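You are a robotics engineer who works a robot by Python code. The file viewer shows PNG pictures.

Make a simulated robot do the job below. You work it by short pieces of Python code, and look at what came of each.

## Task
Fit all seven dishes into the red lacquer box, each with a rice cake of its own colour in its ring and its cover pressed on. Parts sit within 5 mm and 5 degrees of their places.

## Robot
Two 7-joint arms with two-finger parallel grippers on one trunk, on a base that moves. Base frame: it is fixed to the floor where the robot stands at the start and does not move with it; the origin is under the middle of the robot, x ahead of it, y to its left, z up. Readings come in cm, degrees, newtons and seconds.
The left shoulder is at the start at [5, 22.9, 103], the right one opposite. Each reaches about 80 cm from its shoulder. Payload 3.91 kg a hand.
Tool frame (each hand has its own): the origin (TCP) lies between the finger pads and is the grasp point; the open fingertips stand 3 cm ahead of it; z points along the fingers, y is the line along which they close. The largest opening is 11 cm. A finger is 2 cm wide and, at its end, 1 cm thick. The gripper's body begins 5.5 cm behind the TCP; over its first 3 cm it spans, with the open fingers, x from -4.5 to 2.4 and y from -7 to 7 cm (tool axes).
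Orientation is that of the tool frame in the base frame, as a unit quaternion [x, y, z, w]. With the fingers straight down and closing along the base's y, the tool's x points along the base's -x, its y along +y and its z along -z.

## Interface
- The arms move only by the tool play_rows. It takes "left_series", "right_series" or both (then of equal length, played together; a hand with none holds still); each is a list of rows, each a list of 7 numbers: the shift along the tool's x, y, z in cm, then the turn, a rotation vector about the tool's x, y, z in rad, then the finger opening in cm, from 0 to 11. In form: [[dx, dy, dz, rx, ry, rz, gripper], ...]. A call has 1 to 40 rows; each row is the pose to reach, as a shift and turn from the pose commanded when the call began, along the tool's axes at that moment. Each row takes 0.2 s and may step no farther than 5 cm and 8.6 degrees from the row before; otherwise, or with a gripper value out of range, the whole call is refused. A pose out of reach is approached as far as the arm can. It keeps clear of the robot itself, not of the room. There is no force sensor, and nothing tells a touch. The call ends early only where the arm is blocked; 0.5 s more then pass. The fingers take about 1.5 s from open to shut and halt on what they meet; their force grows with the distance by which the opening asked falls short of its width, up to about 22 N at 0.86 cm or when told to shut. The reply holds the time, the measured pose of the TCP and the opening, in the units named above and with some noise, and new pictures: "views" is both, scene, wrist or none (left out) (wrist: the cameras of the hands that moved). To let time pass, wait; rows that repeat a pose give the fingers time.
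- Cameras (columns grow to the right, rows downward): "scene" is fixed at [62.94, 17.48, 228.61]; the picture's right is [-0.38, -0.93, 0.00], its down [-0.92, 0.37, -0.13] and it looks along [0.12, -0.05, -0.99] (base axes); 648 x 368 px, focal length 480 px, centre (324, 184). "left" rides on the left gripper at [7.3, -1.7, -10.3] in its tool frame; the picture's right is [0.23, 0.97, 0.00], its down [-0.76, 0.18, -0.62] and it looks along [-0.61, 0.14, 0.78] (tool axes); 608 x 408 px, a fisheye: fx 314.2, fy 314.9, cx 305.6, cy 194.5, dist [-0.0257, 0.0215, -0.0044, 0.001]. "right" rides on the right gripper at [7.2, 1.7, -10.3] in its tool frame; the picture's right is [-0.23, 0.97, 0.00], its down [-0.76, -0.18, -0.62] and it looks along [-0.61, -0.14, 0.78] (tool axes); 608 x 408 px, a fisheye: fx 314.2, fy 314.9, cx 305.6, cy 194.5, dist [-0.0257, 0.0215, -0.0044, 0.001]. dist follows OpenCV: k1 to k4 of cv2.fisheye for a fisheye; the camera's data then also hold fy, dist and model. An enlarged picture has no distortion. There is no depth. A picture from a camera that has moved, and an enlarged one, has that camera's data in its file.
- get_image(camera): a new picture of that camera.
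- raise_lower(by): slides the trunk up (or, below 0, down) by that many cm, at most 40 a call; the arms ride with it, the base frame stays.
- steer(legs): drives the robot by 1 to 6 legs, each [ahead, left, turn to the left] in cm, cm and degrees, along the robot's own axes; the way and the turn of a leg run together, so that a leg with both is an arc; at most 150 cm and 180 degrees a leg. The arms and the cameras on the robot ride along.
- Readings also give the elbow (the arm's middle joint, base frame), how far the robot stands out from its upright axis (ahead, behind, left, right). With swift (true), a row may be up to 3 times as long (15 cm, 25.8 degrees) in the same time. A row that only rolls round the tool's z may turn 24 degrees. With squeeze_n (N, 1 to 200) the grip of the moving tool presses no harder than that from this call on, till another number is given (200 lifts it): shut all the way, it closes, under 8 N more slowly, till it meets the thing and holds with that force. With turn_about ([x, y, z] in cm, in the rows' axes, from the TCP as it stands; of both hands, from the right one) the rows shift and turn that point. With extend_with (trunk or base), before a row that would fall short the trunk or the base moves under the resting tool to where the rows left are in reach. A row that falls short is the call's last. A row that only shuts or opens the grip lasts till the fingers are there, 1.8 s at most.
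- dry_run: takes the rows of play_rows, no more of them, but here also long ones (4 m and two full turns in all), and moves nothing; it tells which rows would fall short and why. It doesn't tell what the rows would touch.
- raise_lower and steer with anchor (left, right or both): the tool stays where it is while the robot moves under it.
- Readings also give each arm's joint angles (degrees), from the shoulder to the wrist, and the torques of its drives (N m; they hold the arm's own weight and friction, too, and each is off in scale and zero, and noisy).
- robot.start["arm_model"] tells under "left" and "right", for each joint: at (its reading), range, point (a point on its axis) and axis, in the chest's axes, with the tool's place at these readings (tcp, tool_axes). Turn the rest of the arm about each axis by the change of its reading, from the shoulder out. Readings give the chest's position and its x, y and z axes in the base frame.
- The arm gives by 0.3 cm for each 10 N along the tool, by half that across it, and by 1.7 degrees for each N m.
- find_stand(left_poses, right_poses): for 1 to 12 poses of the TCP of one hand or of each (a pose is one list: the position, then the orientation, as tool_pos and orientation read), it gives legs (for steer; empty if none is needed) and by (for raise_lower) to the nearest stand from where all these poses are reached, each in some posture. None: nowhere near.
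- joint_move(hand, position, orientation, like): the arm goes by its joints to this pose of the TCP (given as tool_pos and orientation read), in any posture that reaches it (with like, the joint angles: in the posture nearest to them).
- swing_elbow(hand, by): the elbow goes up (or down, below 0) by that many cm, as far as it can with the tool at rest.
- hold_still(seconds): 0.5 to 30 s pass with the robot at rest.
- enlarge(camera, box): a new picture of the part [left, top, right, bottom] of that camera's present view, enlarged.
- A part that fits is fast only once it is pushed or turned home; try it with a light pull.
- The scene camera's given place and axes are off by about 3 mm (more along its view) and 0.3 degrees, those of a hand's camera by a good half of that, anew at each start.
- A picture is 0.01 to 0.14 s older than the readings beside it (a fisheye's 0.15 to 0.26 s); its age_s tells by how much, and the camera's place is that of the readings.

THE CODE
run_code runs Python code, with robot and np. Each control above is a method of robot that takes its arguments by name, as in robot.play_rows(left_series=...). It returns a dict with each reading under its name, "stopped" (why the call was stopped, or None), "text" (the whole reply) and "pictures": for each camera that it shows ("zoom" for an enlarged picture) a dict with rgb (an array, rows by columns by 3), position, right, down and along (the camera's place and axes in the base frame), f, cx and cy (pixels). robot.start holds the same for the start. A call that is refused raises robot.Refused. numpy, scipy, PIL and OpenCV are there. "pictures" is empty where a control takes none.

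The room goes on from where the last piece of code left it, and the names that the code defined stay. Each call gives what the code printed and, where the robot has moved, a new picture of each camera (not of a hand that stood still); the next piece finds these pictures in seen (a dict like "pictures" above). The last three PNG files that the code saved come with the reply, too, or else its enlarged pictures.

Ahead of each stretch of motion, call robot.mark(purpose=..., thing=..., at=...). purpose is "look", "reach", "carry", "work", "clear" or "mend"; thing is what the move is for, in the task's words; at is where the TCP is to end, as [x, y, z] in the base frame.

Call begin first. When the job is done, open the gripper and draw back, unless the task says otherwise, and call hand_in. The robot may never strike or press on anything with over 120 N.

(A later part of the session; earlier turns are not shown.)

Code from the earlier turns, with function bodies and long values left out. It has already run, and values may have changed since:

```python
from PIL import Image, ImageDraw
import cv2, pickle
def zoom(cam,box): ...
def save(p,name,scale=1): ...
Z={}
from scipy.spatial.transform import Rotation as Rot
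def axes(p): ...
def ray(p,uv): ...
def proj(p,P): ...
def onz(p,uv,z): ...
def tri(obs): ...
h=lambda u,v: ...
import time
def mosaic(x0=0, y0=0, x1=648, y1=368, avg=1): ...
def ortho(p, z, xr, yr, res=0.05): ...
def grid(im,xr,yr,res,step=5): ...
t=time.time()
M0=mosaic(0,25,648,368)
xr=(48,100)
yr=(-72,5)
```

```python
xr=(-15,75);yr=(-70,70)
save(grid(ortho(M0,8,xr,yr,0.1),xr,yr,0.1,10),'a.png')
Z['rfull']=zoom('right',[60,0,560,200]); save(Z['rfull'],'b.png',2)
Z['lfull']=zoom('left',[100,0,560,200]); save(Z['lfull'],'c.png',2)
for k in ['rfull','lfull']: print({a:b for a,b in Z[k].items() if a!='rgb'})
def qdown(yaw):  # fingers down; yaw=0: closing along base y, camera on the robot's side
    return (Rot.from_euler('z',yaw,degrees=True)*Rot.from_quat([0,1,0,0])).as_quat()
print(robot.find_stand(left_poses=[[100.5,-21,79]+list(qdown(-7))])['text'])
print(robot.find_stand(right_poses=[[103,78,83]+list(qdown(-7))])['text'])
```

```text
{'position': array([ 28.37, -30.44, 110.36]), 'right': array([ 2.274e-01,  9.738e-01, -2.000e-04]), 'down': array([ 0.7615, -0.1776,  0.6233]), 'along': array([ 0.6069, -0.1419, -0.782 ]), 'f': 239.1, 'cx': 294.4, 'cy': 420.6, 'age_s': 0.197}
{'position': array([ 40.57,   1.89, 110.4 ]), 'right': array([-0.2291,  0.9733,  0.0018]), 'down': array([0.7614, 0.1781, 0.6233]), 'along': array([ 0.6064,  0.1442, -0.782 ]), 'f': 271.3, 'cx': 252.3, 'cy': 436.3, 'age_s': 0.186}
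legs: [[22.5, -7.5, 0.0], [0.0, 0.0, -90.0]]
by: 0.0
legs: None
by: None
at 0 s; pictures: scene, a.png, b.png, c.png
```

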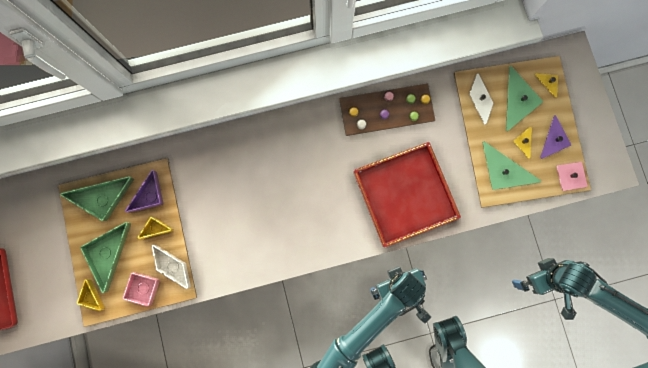

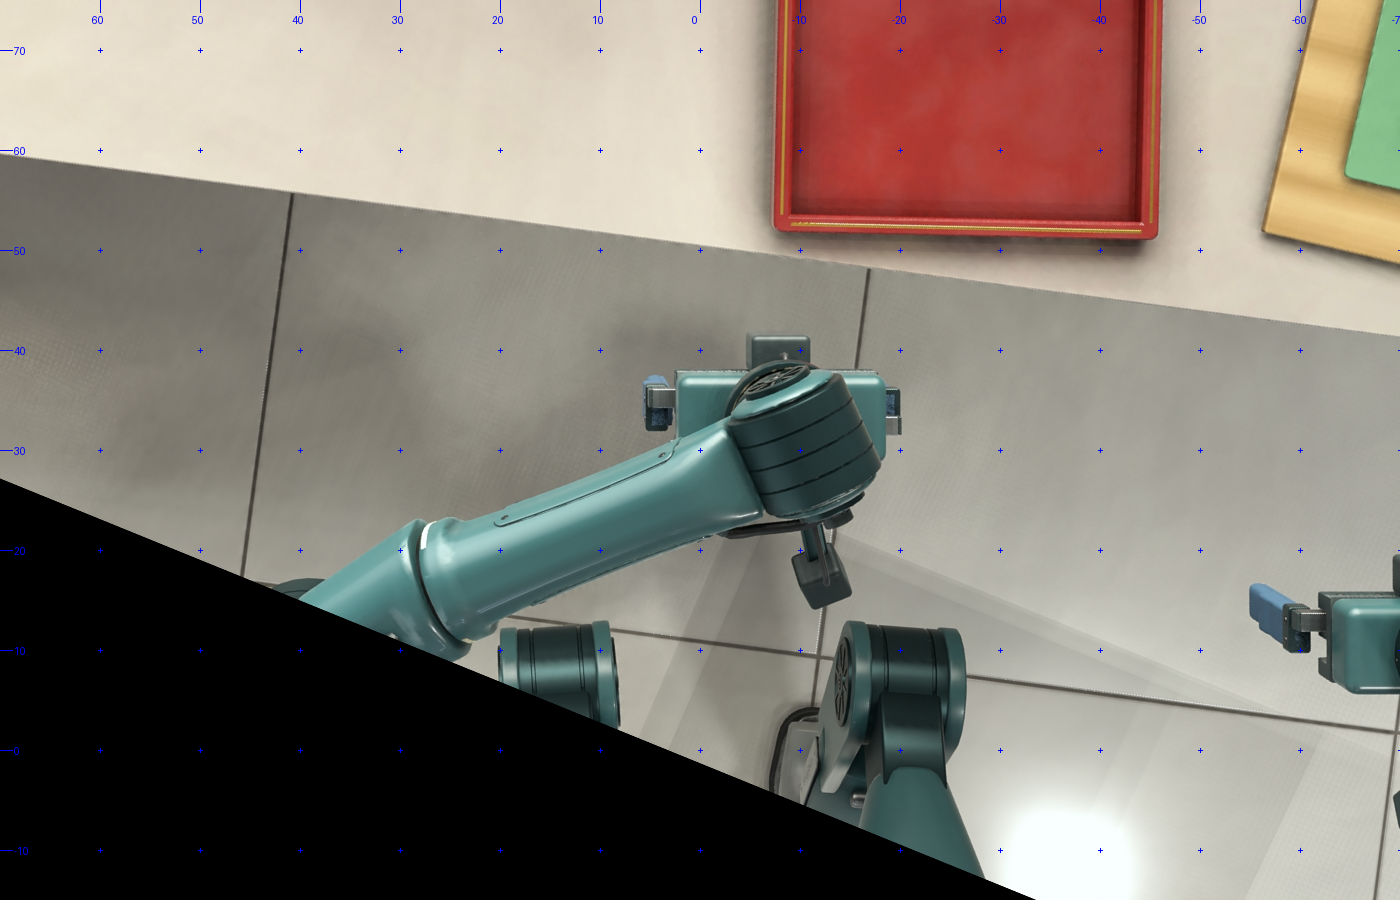

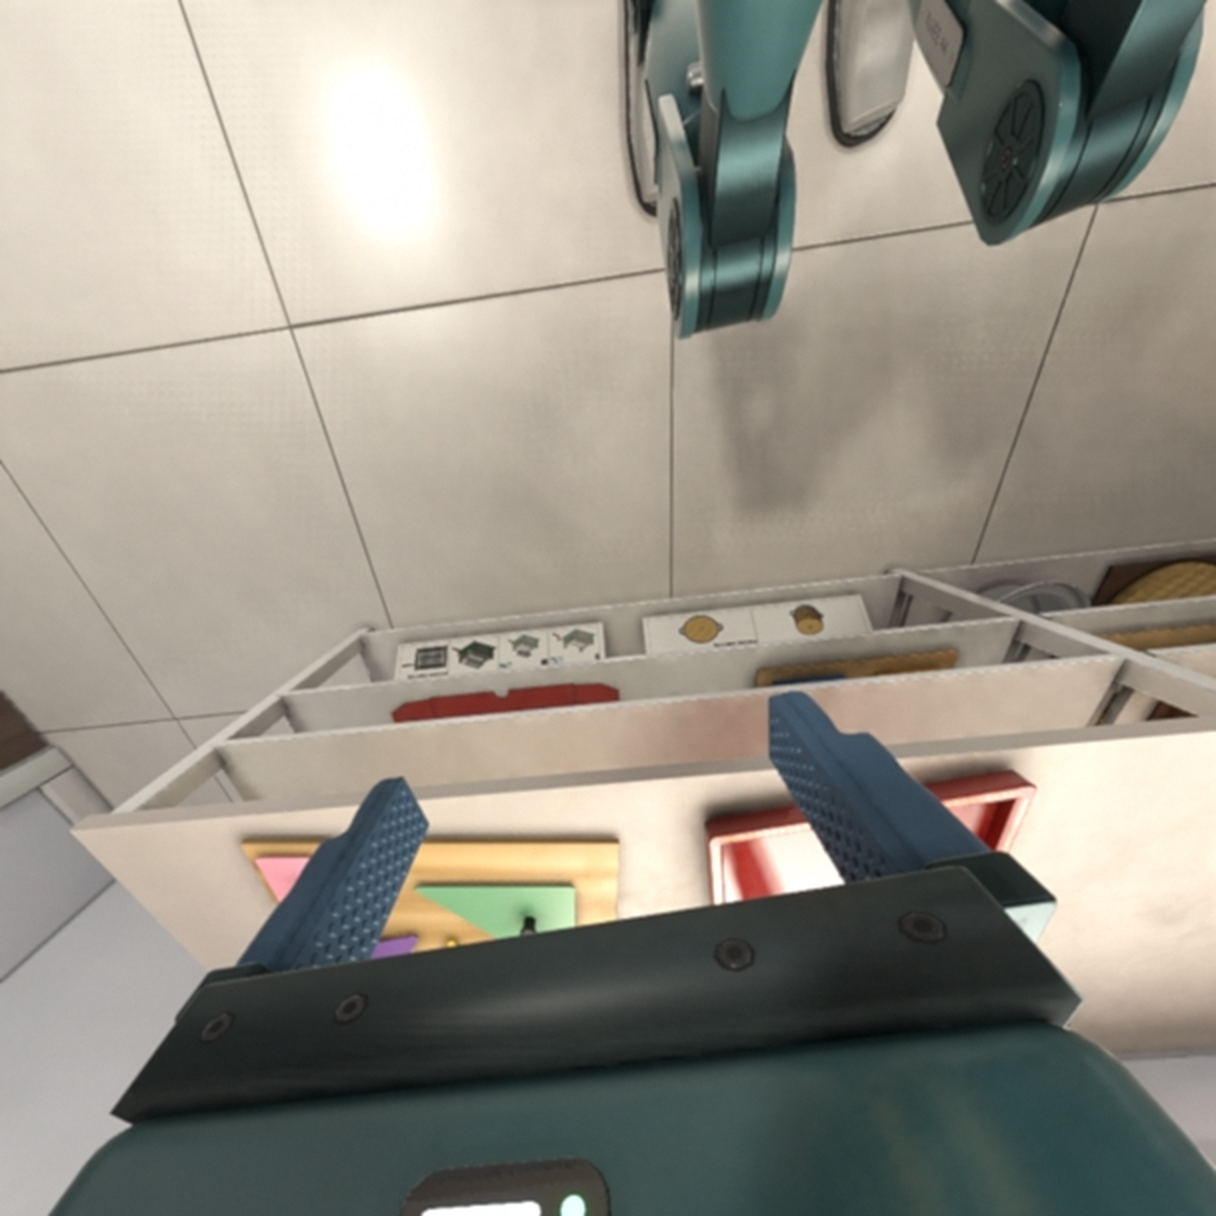

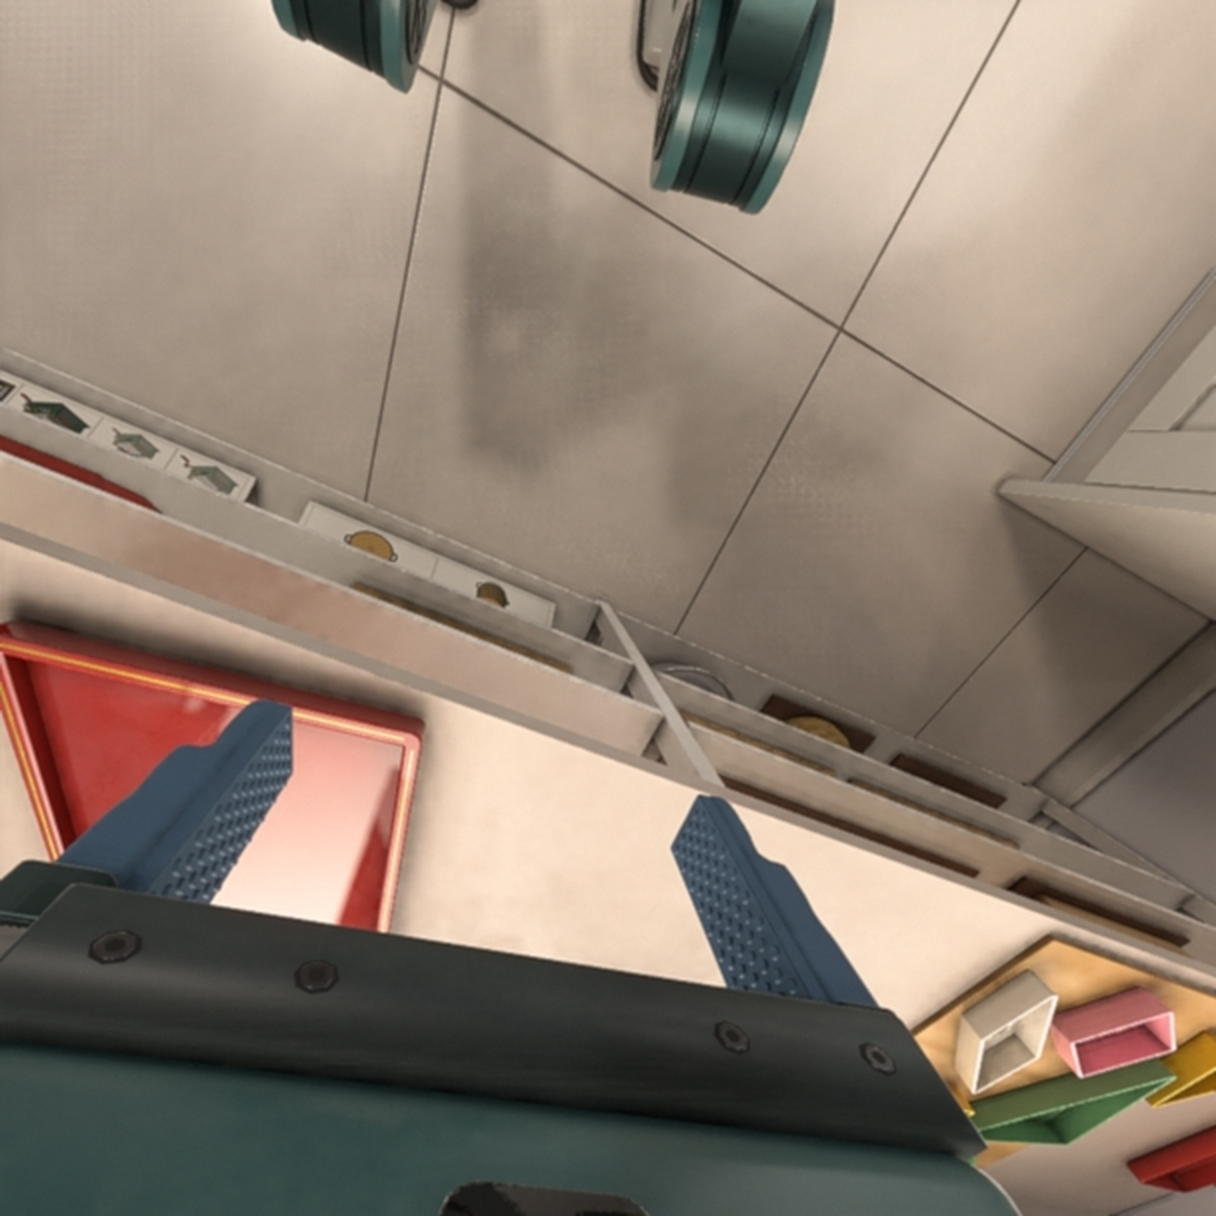

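```python
H=lambda u,v:(u/2,v/2)
L,R_=Z['lfull'],Z['rfull']
print('cab corner',onz(L,H(1000,487),0),'cab along',onz(L,H(1055,462),0),onz(L,H(1215,270),0),onz(L,H(1215,622),0))
print('wall',onz(L,H(1032,783),0))
print('post foot',tri([(L,H(600,600)),(R_,H(893,572))]))
print('post at shelf2',tri([(L,H(633,668)),(R_,H(1020,622))]))
print('post at shelf3',tri([(L,H(664,715)),(R_,H(1125,660))]))
print('floor cross',tri([(L,H(441,80)),(R_,H(674,268))]))
print('r knee',tri([(L,H(405,88)),(R_,H(775,312))]),'l knee',tri([(L,H(660,188)),(R_,H(995,240))]))
print('right post foot',onz(R_,H(368,632),0),'right things',onz(R_,H(45,735),0),onz(R_,H(112,815),0),onz(R_,H(0,692),0))
Z['lc']=zoom('left',[400,0,608,200]); save(Z['lc'],'a.png',2)
Z['rc']=zoom('right',[0,0,208,220]); save(Z['rc'],'b.png',2)
Z['sc']=zoom('scene',[0,300,200,368]); save(Z['sc'],'c.png',2)
```

```text
cab corner [[ 2.75816133e+01  8.36865943e+01 -1.42108547e-14]] cab along [[22.73536731 89.79986924  0.        ]] [[1.23886324e-01 9.34608178e+01 1.42108547e-14]] [[3.58885209e+01 1.40095121e+02 1.42108547e-14]]
wall [[ 72.81463363 134.50989141   0.        ]]
post foot (array([58.52260365, 23.77475024,  4.09448139]), [0.13529424603084145, 0.13529424603084533])
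post at shelf2 (array([58.73617893, 23.05790959, 40.46421664]), [0.07132605902336195, 0.07132605902335215])
post at shelf3 (array([58.28949921, 22.84214078, 57.03884921]), [0.09582488131486125, 0.0958248813148509])
floor cross (array([  9.46566971, -12.96589347,   0.84980871]), [0.10616284092927768, 0.10616284092927364])
r knee (array([ 21.66043   , -10.07883306,  40.95986652]), [0.2498199951990572, 0.2498199951990596]) l knee (array([21.2989481 , 10.97786412, 38.88450927]), [0.12018876426806742, 0.12018876426806605])
right post foot [[ 46.03448959 -84.21142286   0.        ]] right things [[  49.86839833 -175.54612448    0.        ]] [[  74.15646504 -179.65027686    0.        ]] [[  38.47387651 -175.77212322    0.        ]]
at 0 s; pictures: a.png, b.png, c.png
```

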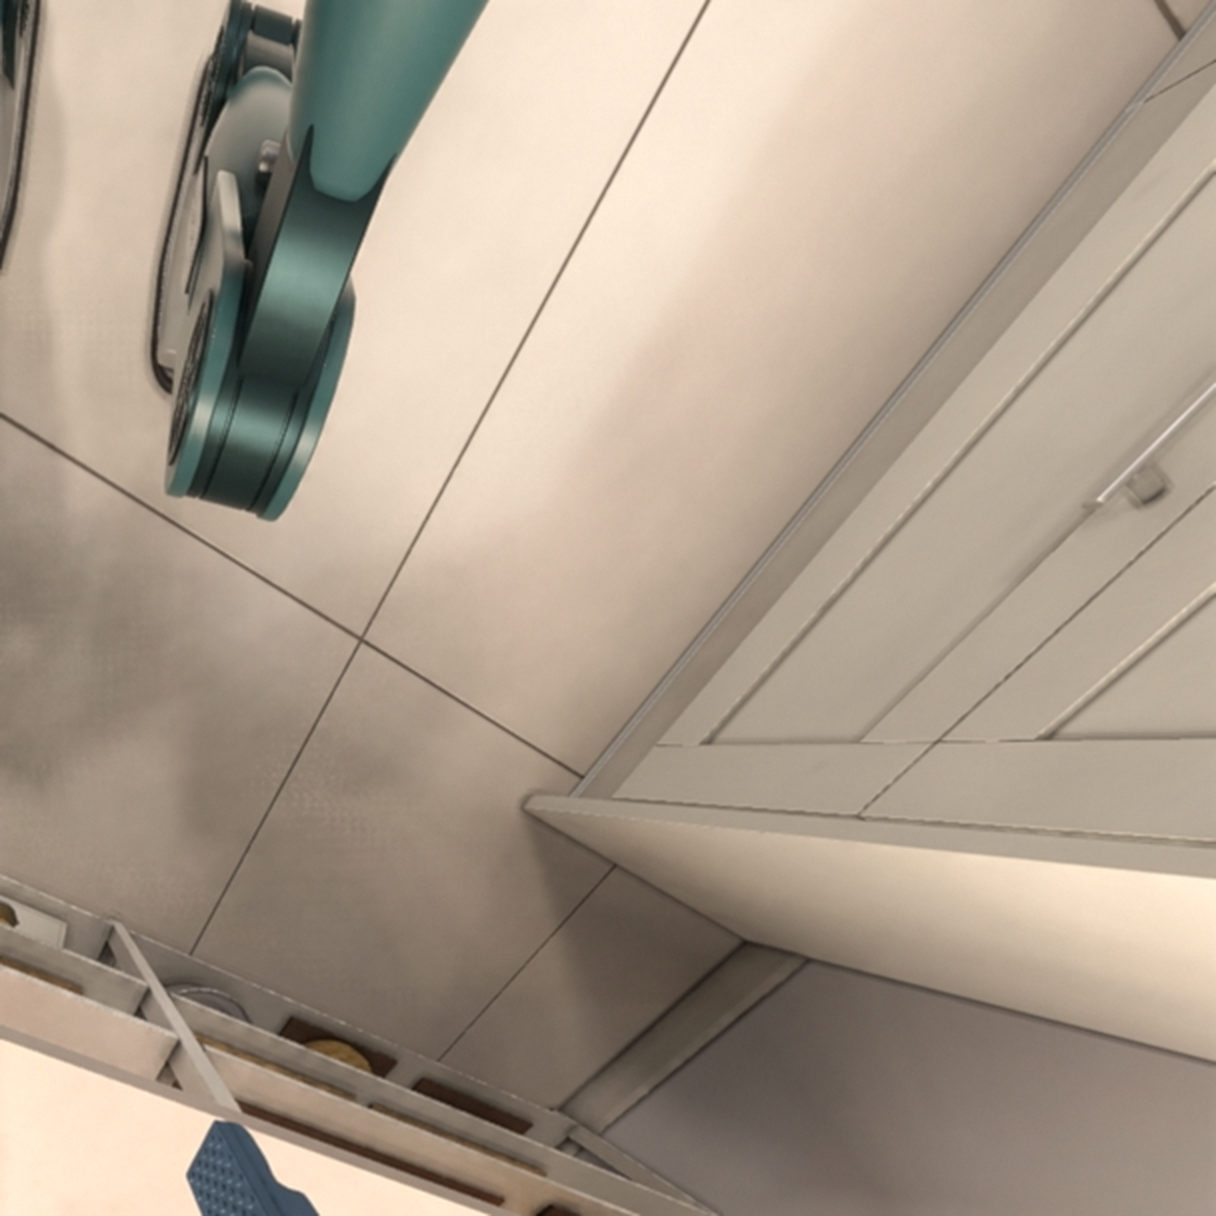

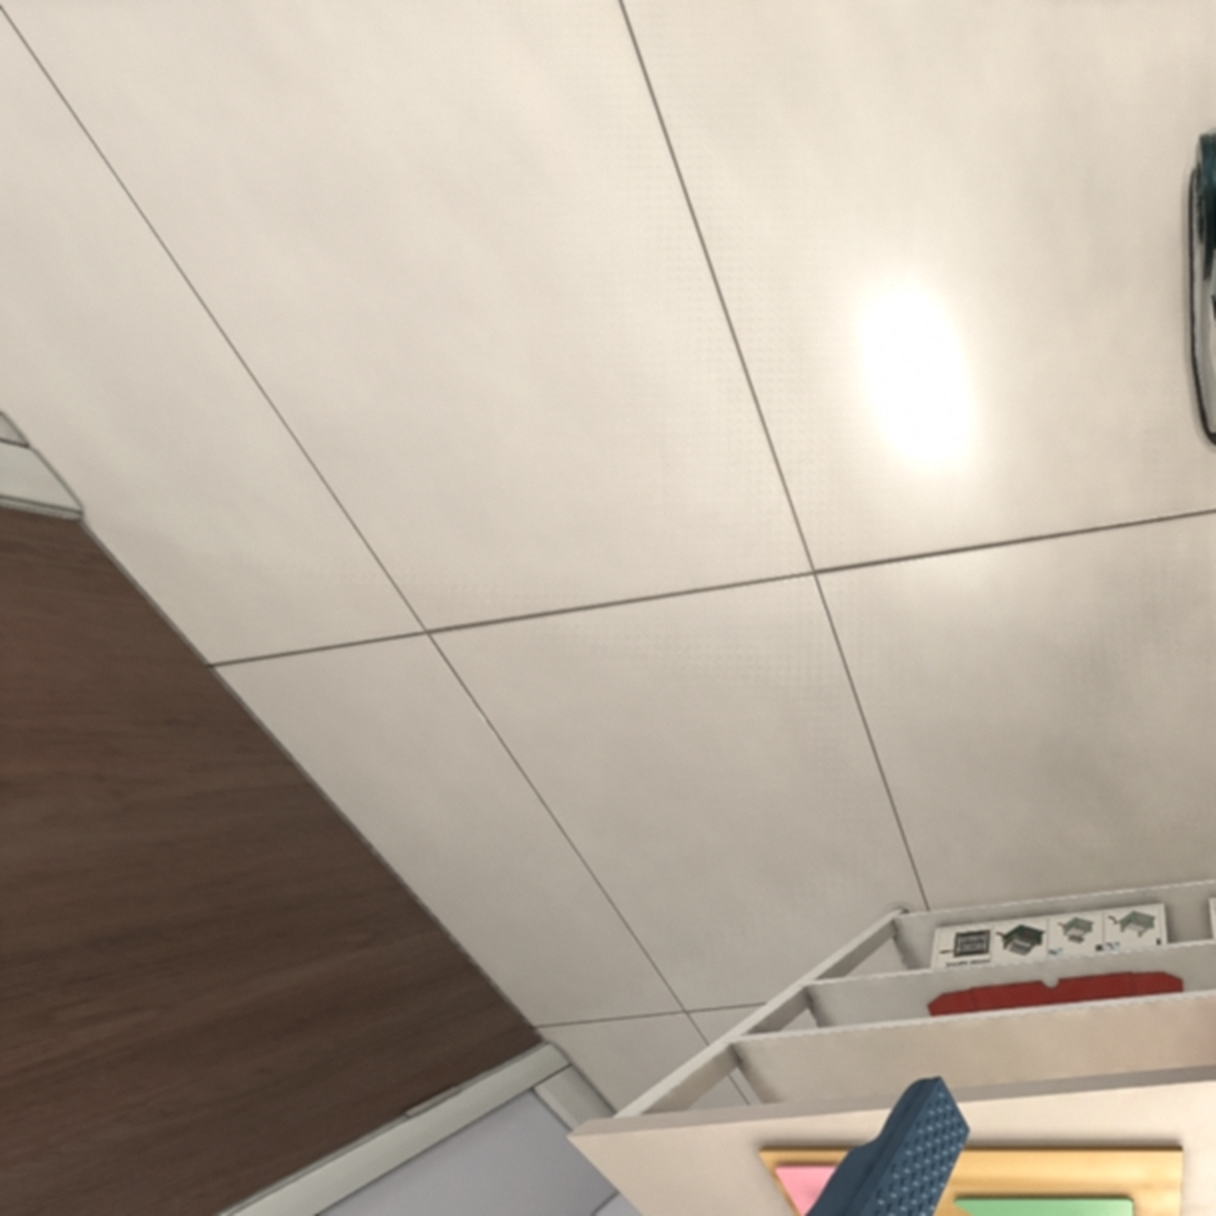

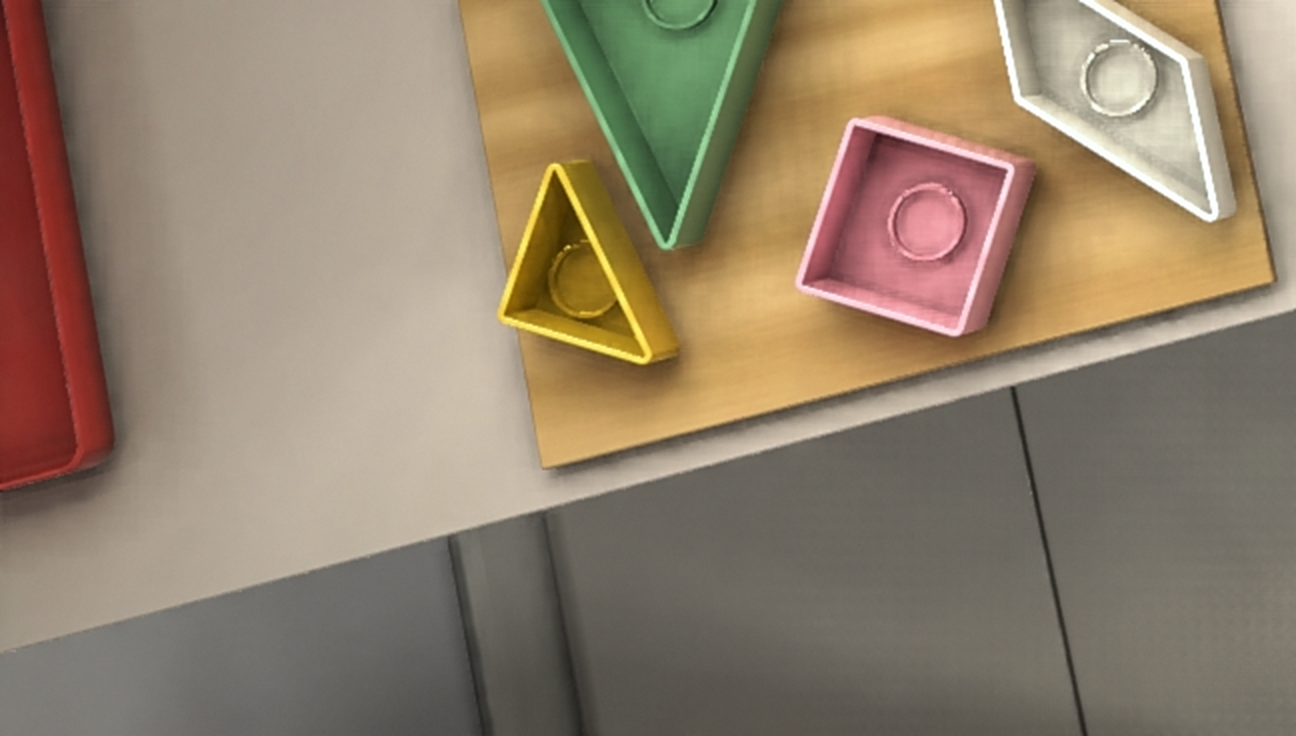

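```python
Z['rs']=zoom('right',[520,260,608,400]); save(Z['rs'],'a.png',2)
Z['ss']=zoom('scene',[400,0,648,110]); save(Z['ss'],'b.png',2)
Z['rs2']=zoom('right',[0,150,110,380]); save(Z['rs2'],'c.png',2)
```

```text
at 0 s; pictures: a.png, b.png, c.png
```

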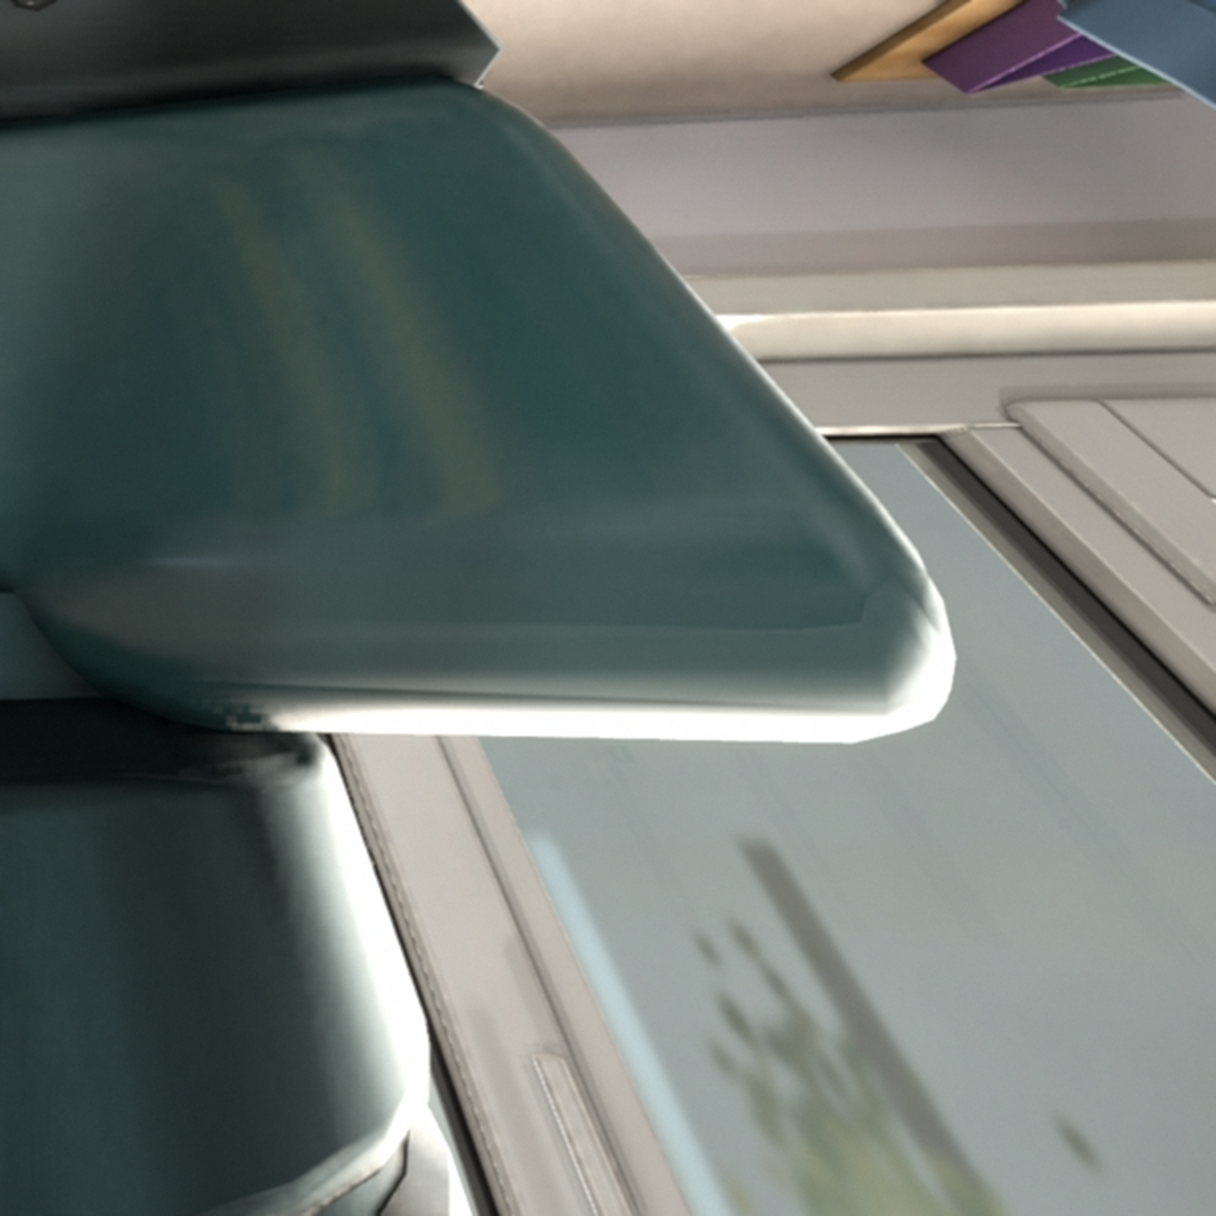

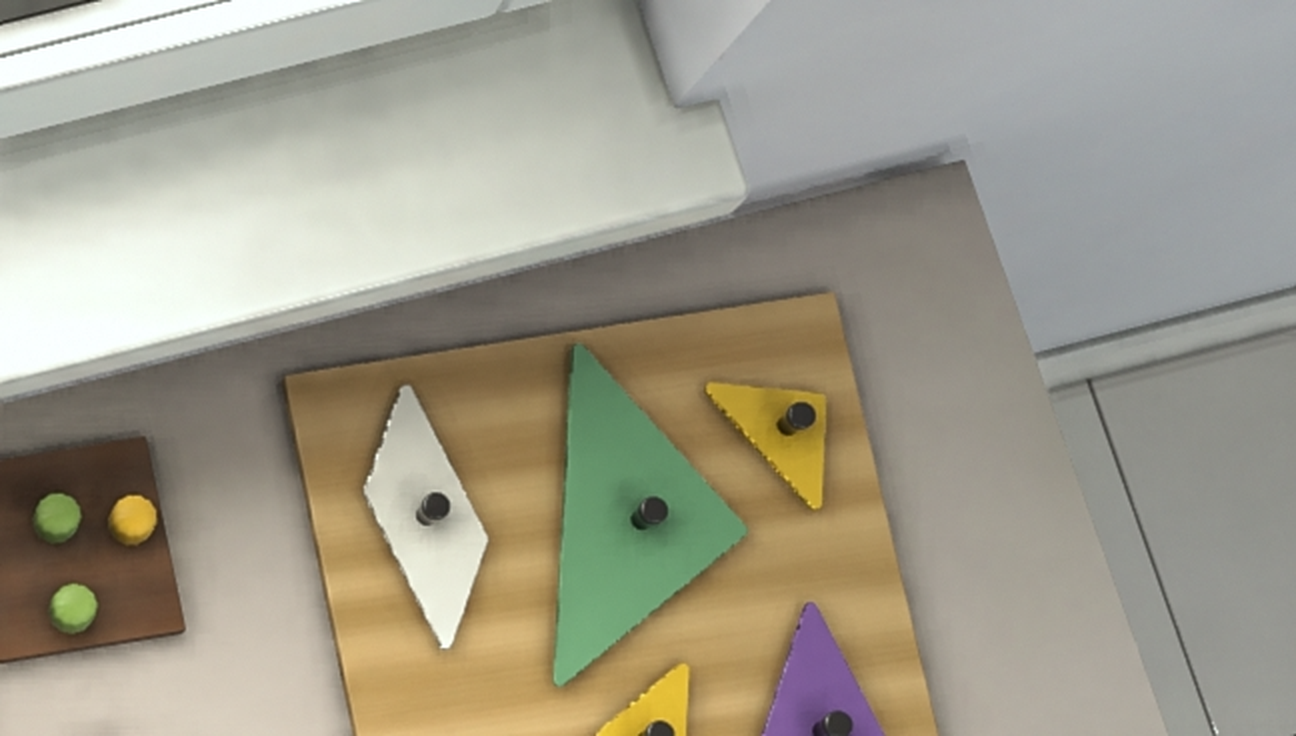

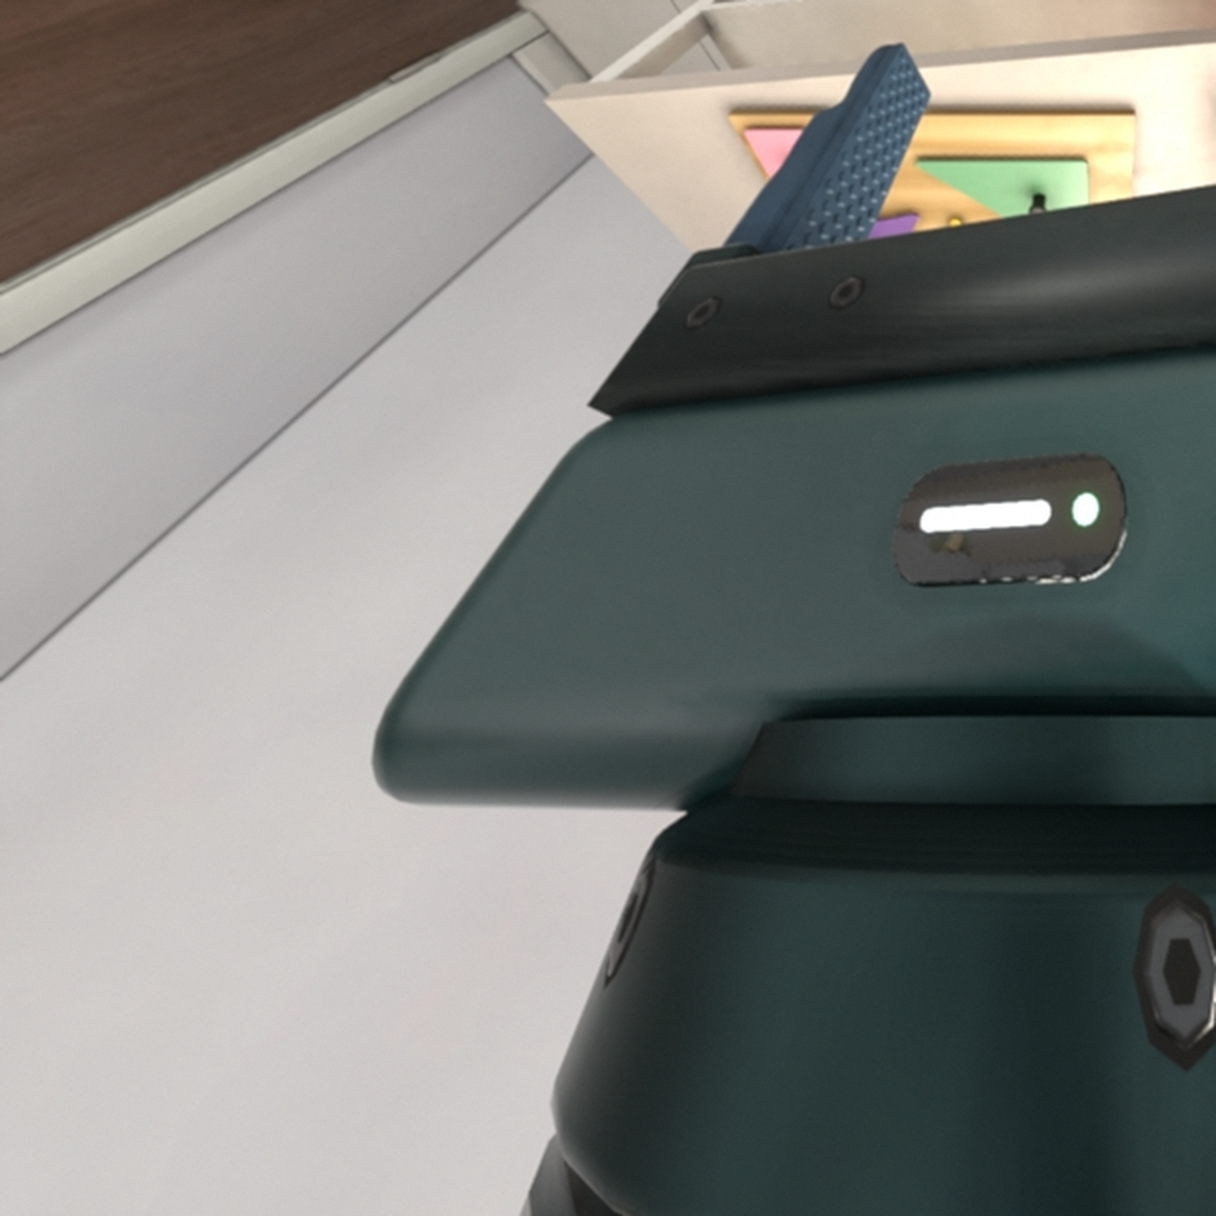

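```python
th=np.radians(-7.43); eu=np.array([np.cos(th),np.sin(th),0]); ev=np.array([-np.sin(th),np.cos(th),0])
UV=lambda P:np.array([np.dot(np.r_[P[:2],0],eu),np.dot(np.r_[P[:2],0],ev)])
XY=lambda u,v:(u*eu+v*ev)[:2]
def edge2(a,b):
    o=[];d=[]
    for p,uv in (a,b):
        r=ray(p,uv)[0]; o.append([p['position']@eu,p['position'][2]]); d.append([r@eu,r[2]])
    o=np.array(o);d=np.array(d); t=np.linalg.solve(np.c_[d[0],-d[1]],o[1]-o[0]); return o[0]+t[0]*d[0]
print('sill low',edge2((Z['rs'],H(900,270)),(Z['ss'],H(400,308))))
print('sill top',edge2((Z['rs'],H(900,310)),(Z['ss'],H(400,290))))
print('counter back',edge2((Z['rs'],H(900,111)),(Z['ss'],H(850,187))))
AM=robot.start['arm_model']
def fk(hand,q,full=False):
    m=AM[hand]; R=np.eye(3); t=np.zeros(3); pts=[];axs=[]
    for i in range(7):
        a=np.array(m['axis'][i]); a=a/np.linalg.norm(a); p=np.array(m['point'][i])
        pts.append(R@p+t); axs.append(R@a)
        Ri=Rot.from_rotvec(a*np.radians(q[i]-m['at'][i])).as_matrix()
        t=R@(p-Ri@p)+t; R=R@Ri
    P=R@np.array(m['tcp'])+t; T=R@np.array(m['tool_axes']).T
    return (P,T,np.array(pts),np.array(axs)) if full else (P,T)
for hnd in ['left','right']:
    P,T,pts,axs=fk(hnd,[0,0,0,0,0,0,0],True); print(hnd,P.round(2),T.round(2),pts.round(1),axs.round(2),sep='\n')
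```

```text
sill low [102.21198948  91.00817092]
sill top [102.4140852   93.64899946]
counter back [107.32328233  75.66345286]
left
[  5.01  22.9  -79.99]
[[-1. -0.  0.]
 [-0.  1. -0.]
 [-0. -0. -1.]]
[[  5.   16.5   0. ]
 [  5.   22.9   0. ]
 [  5.   22.9  -9.3]
 [  7.   22.9 -31. ]
 [  5.   22.9 -40.6]
 [  5.   22.9 -61. ]
 [  5.   22.9 -66.5]]
[[ 0. -1.  0.]
 [ 1.  0.  0.]
 [-0. -0.  1.]
 [ 0. -1.  0.]
 [-0. -0.  1.]
 [ 0. -1.  0.]
 [-0.  0.  1.]]
right
[  5.  -22.9 -80. ]
[[-1.  0.  0.]
 [ 0.  1.  0.]
 [-0.  0. -1.]]
[[  5.  -16.5   0. ]
 [  5.  -22.9   0. ]
 [  5.  -22.9  -9.3]
 [  7.  -22.9 -31. ]
 [  5.  -22.9 -40.6]
 [  5.  -22.9 -61. ]
 [  5.  -22.9 -66.5]]
[[ 0. -1.  0.]
 [-1.  0.  0.]
 [-0.  0. -1.]
 [-0. -1. -0.]
 [ 0.  0. -1.]
 [-0. -1.  0.]
 [ 0.  0. -1.]]
at 0 s; pictures: none, as the robot has not moved
```

```python
for u in [80,86,90,93,96,100,105,110]:
    r=robot.find_stand(left_poses=[list(XY(u,23))+[82]+list(qdown(-7.4))],right_poses=[list(XY(u,-23))+[82]+list(qdown(-7.4))])
    print(u,r['legs'],r['by'])
for nm,P in dict(g1=(100,76),g2=(86,79),pu=(96,64),y1=(86,65),y2=(75,88),pk=(70,74),wh=(75,62)).items():
    r=robot.find_stand(left_poses=[list(P)+[80]+list(qdown(-7.4))]); print(nm,r['legs'],r['by'])
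```

```text
80 [[22.5, -7.5, 0.0]] 0.0
86 None None
90 None None
93 None None
96 None None
100 None None
105 None None
110 None None
g1 None None
g2 [[22.5, 45.0, 0.0], [0.0, 0.0, -30.0]] 0.0
pu [[22.5, 45.0, 0.0], [0.0, 0.0, -60.0]] 0.0
y1 [[22.5, 37.5, 0.0], [0.0, 0.0, -30.0]] 0.0
y2 [[22.5, 45.0, 0.0], [0.0, 0.0, -15.0]] 0.0
pk [[22.5, 30.0, 0.0]] 0.0
wh [[22.5, 30.0, 0.0]] 0.0
at 0 s; pictures: scene
```

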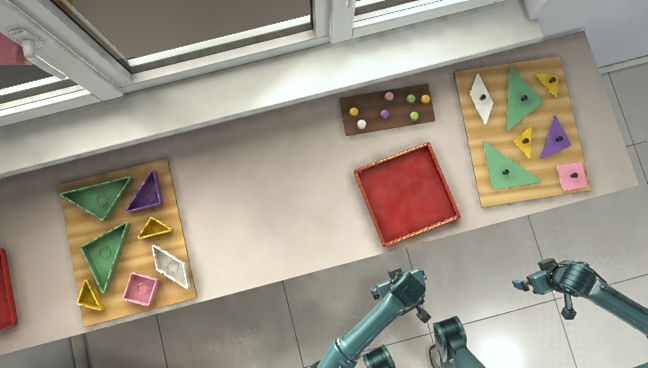

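```python
for x,y in [(10,0),(-10,0),(-30,0),(-50,0),(40,-80),(40,-110),(40,-140),(78,-80),(82,0),(86,0),(90,0),(82,50),(86,50),(90,50)]:
    r=robot.find_stand(left_poses=[[x,y+23,82]+list(qdown(0))],right_poses=[[x,y-23,82]+list(qdown(0))])
    print(x,y,r['legs'],r['by'])
```

```text
10 0 [[-7.5, 0.0, 0.0]] 20.0
-10 0 [[7.5, 0.0, 0.0]] 0.0
-30 0 [] 0.0
-50 0 [[-7.5, 0.0, 0.0]] 0.0
40 -80 [[15.0, -37.5, 0.0]] 0.0
40 -110 [[15.0, -67.5, 0.0]] 0.0
40 -140 [[15.0, -97.5, 0.0]] 0.0
78 -80 [[45.0, -120.0, 0.0]] 0.0
82 0 [[22.5, 0.0, 0.0]] 0.0
86 0 None None
90 0 None None
82 50 [[22.5, 45.0, 0.0]] 0.0
86 50 None None
90 50 None None
at 0 s; pictures: scene
```

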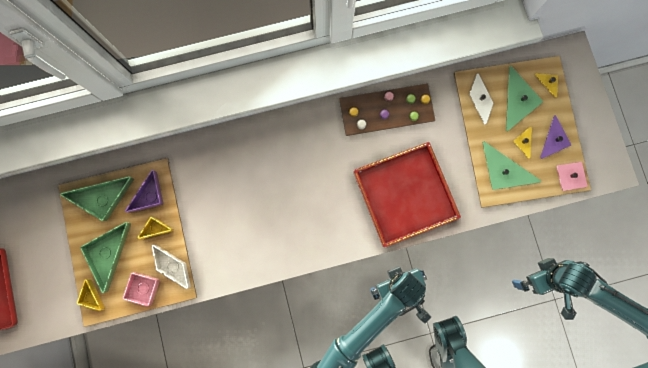

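```python
def avgzoom(cam,box,n=1):
    ps=[zoom(cam,box) for _ in range(n)]; p=dict(ps[0]); p['rgb']=np.mean([q['rgb'] for q in ps],0).astype(np.uint8); return p
p=avgzoom('scene',[375,85,440,125],3); save(p,'a.png',2.4); print(p['f'])
p=avgzoom('scene',[510,65,580,110],3); save(p,'b.png',2.4)
p=avgzoom('left',[10,190,60,250],3); save(p,'c.png',2); Z['lk']=p; print(p['f'])
```

```text
4418.0
1472.8
at 0 s; pictures: a.png, b.png, c.png
```

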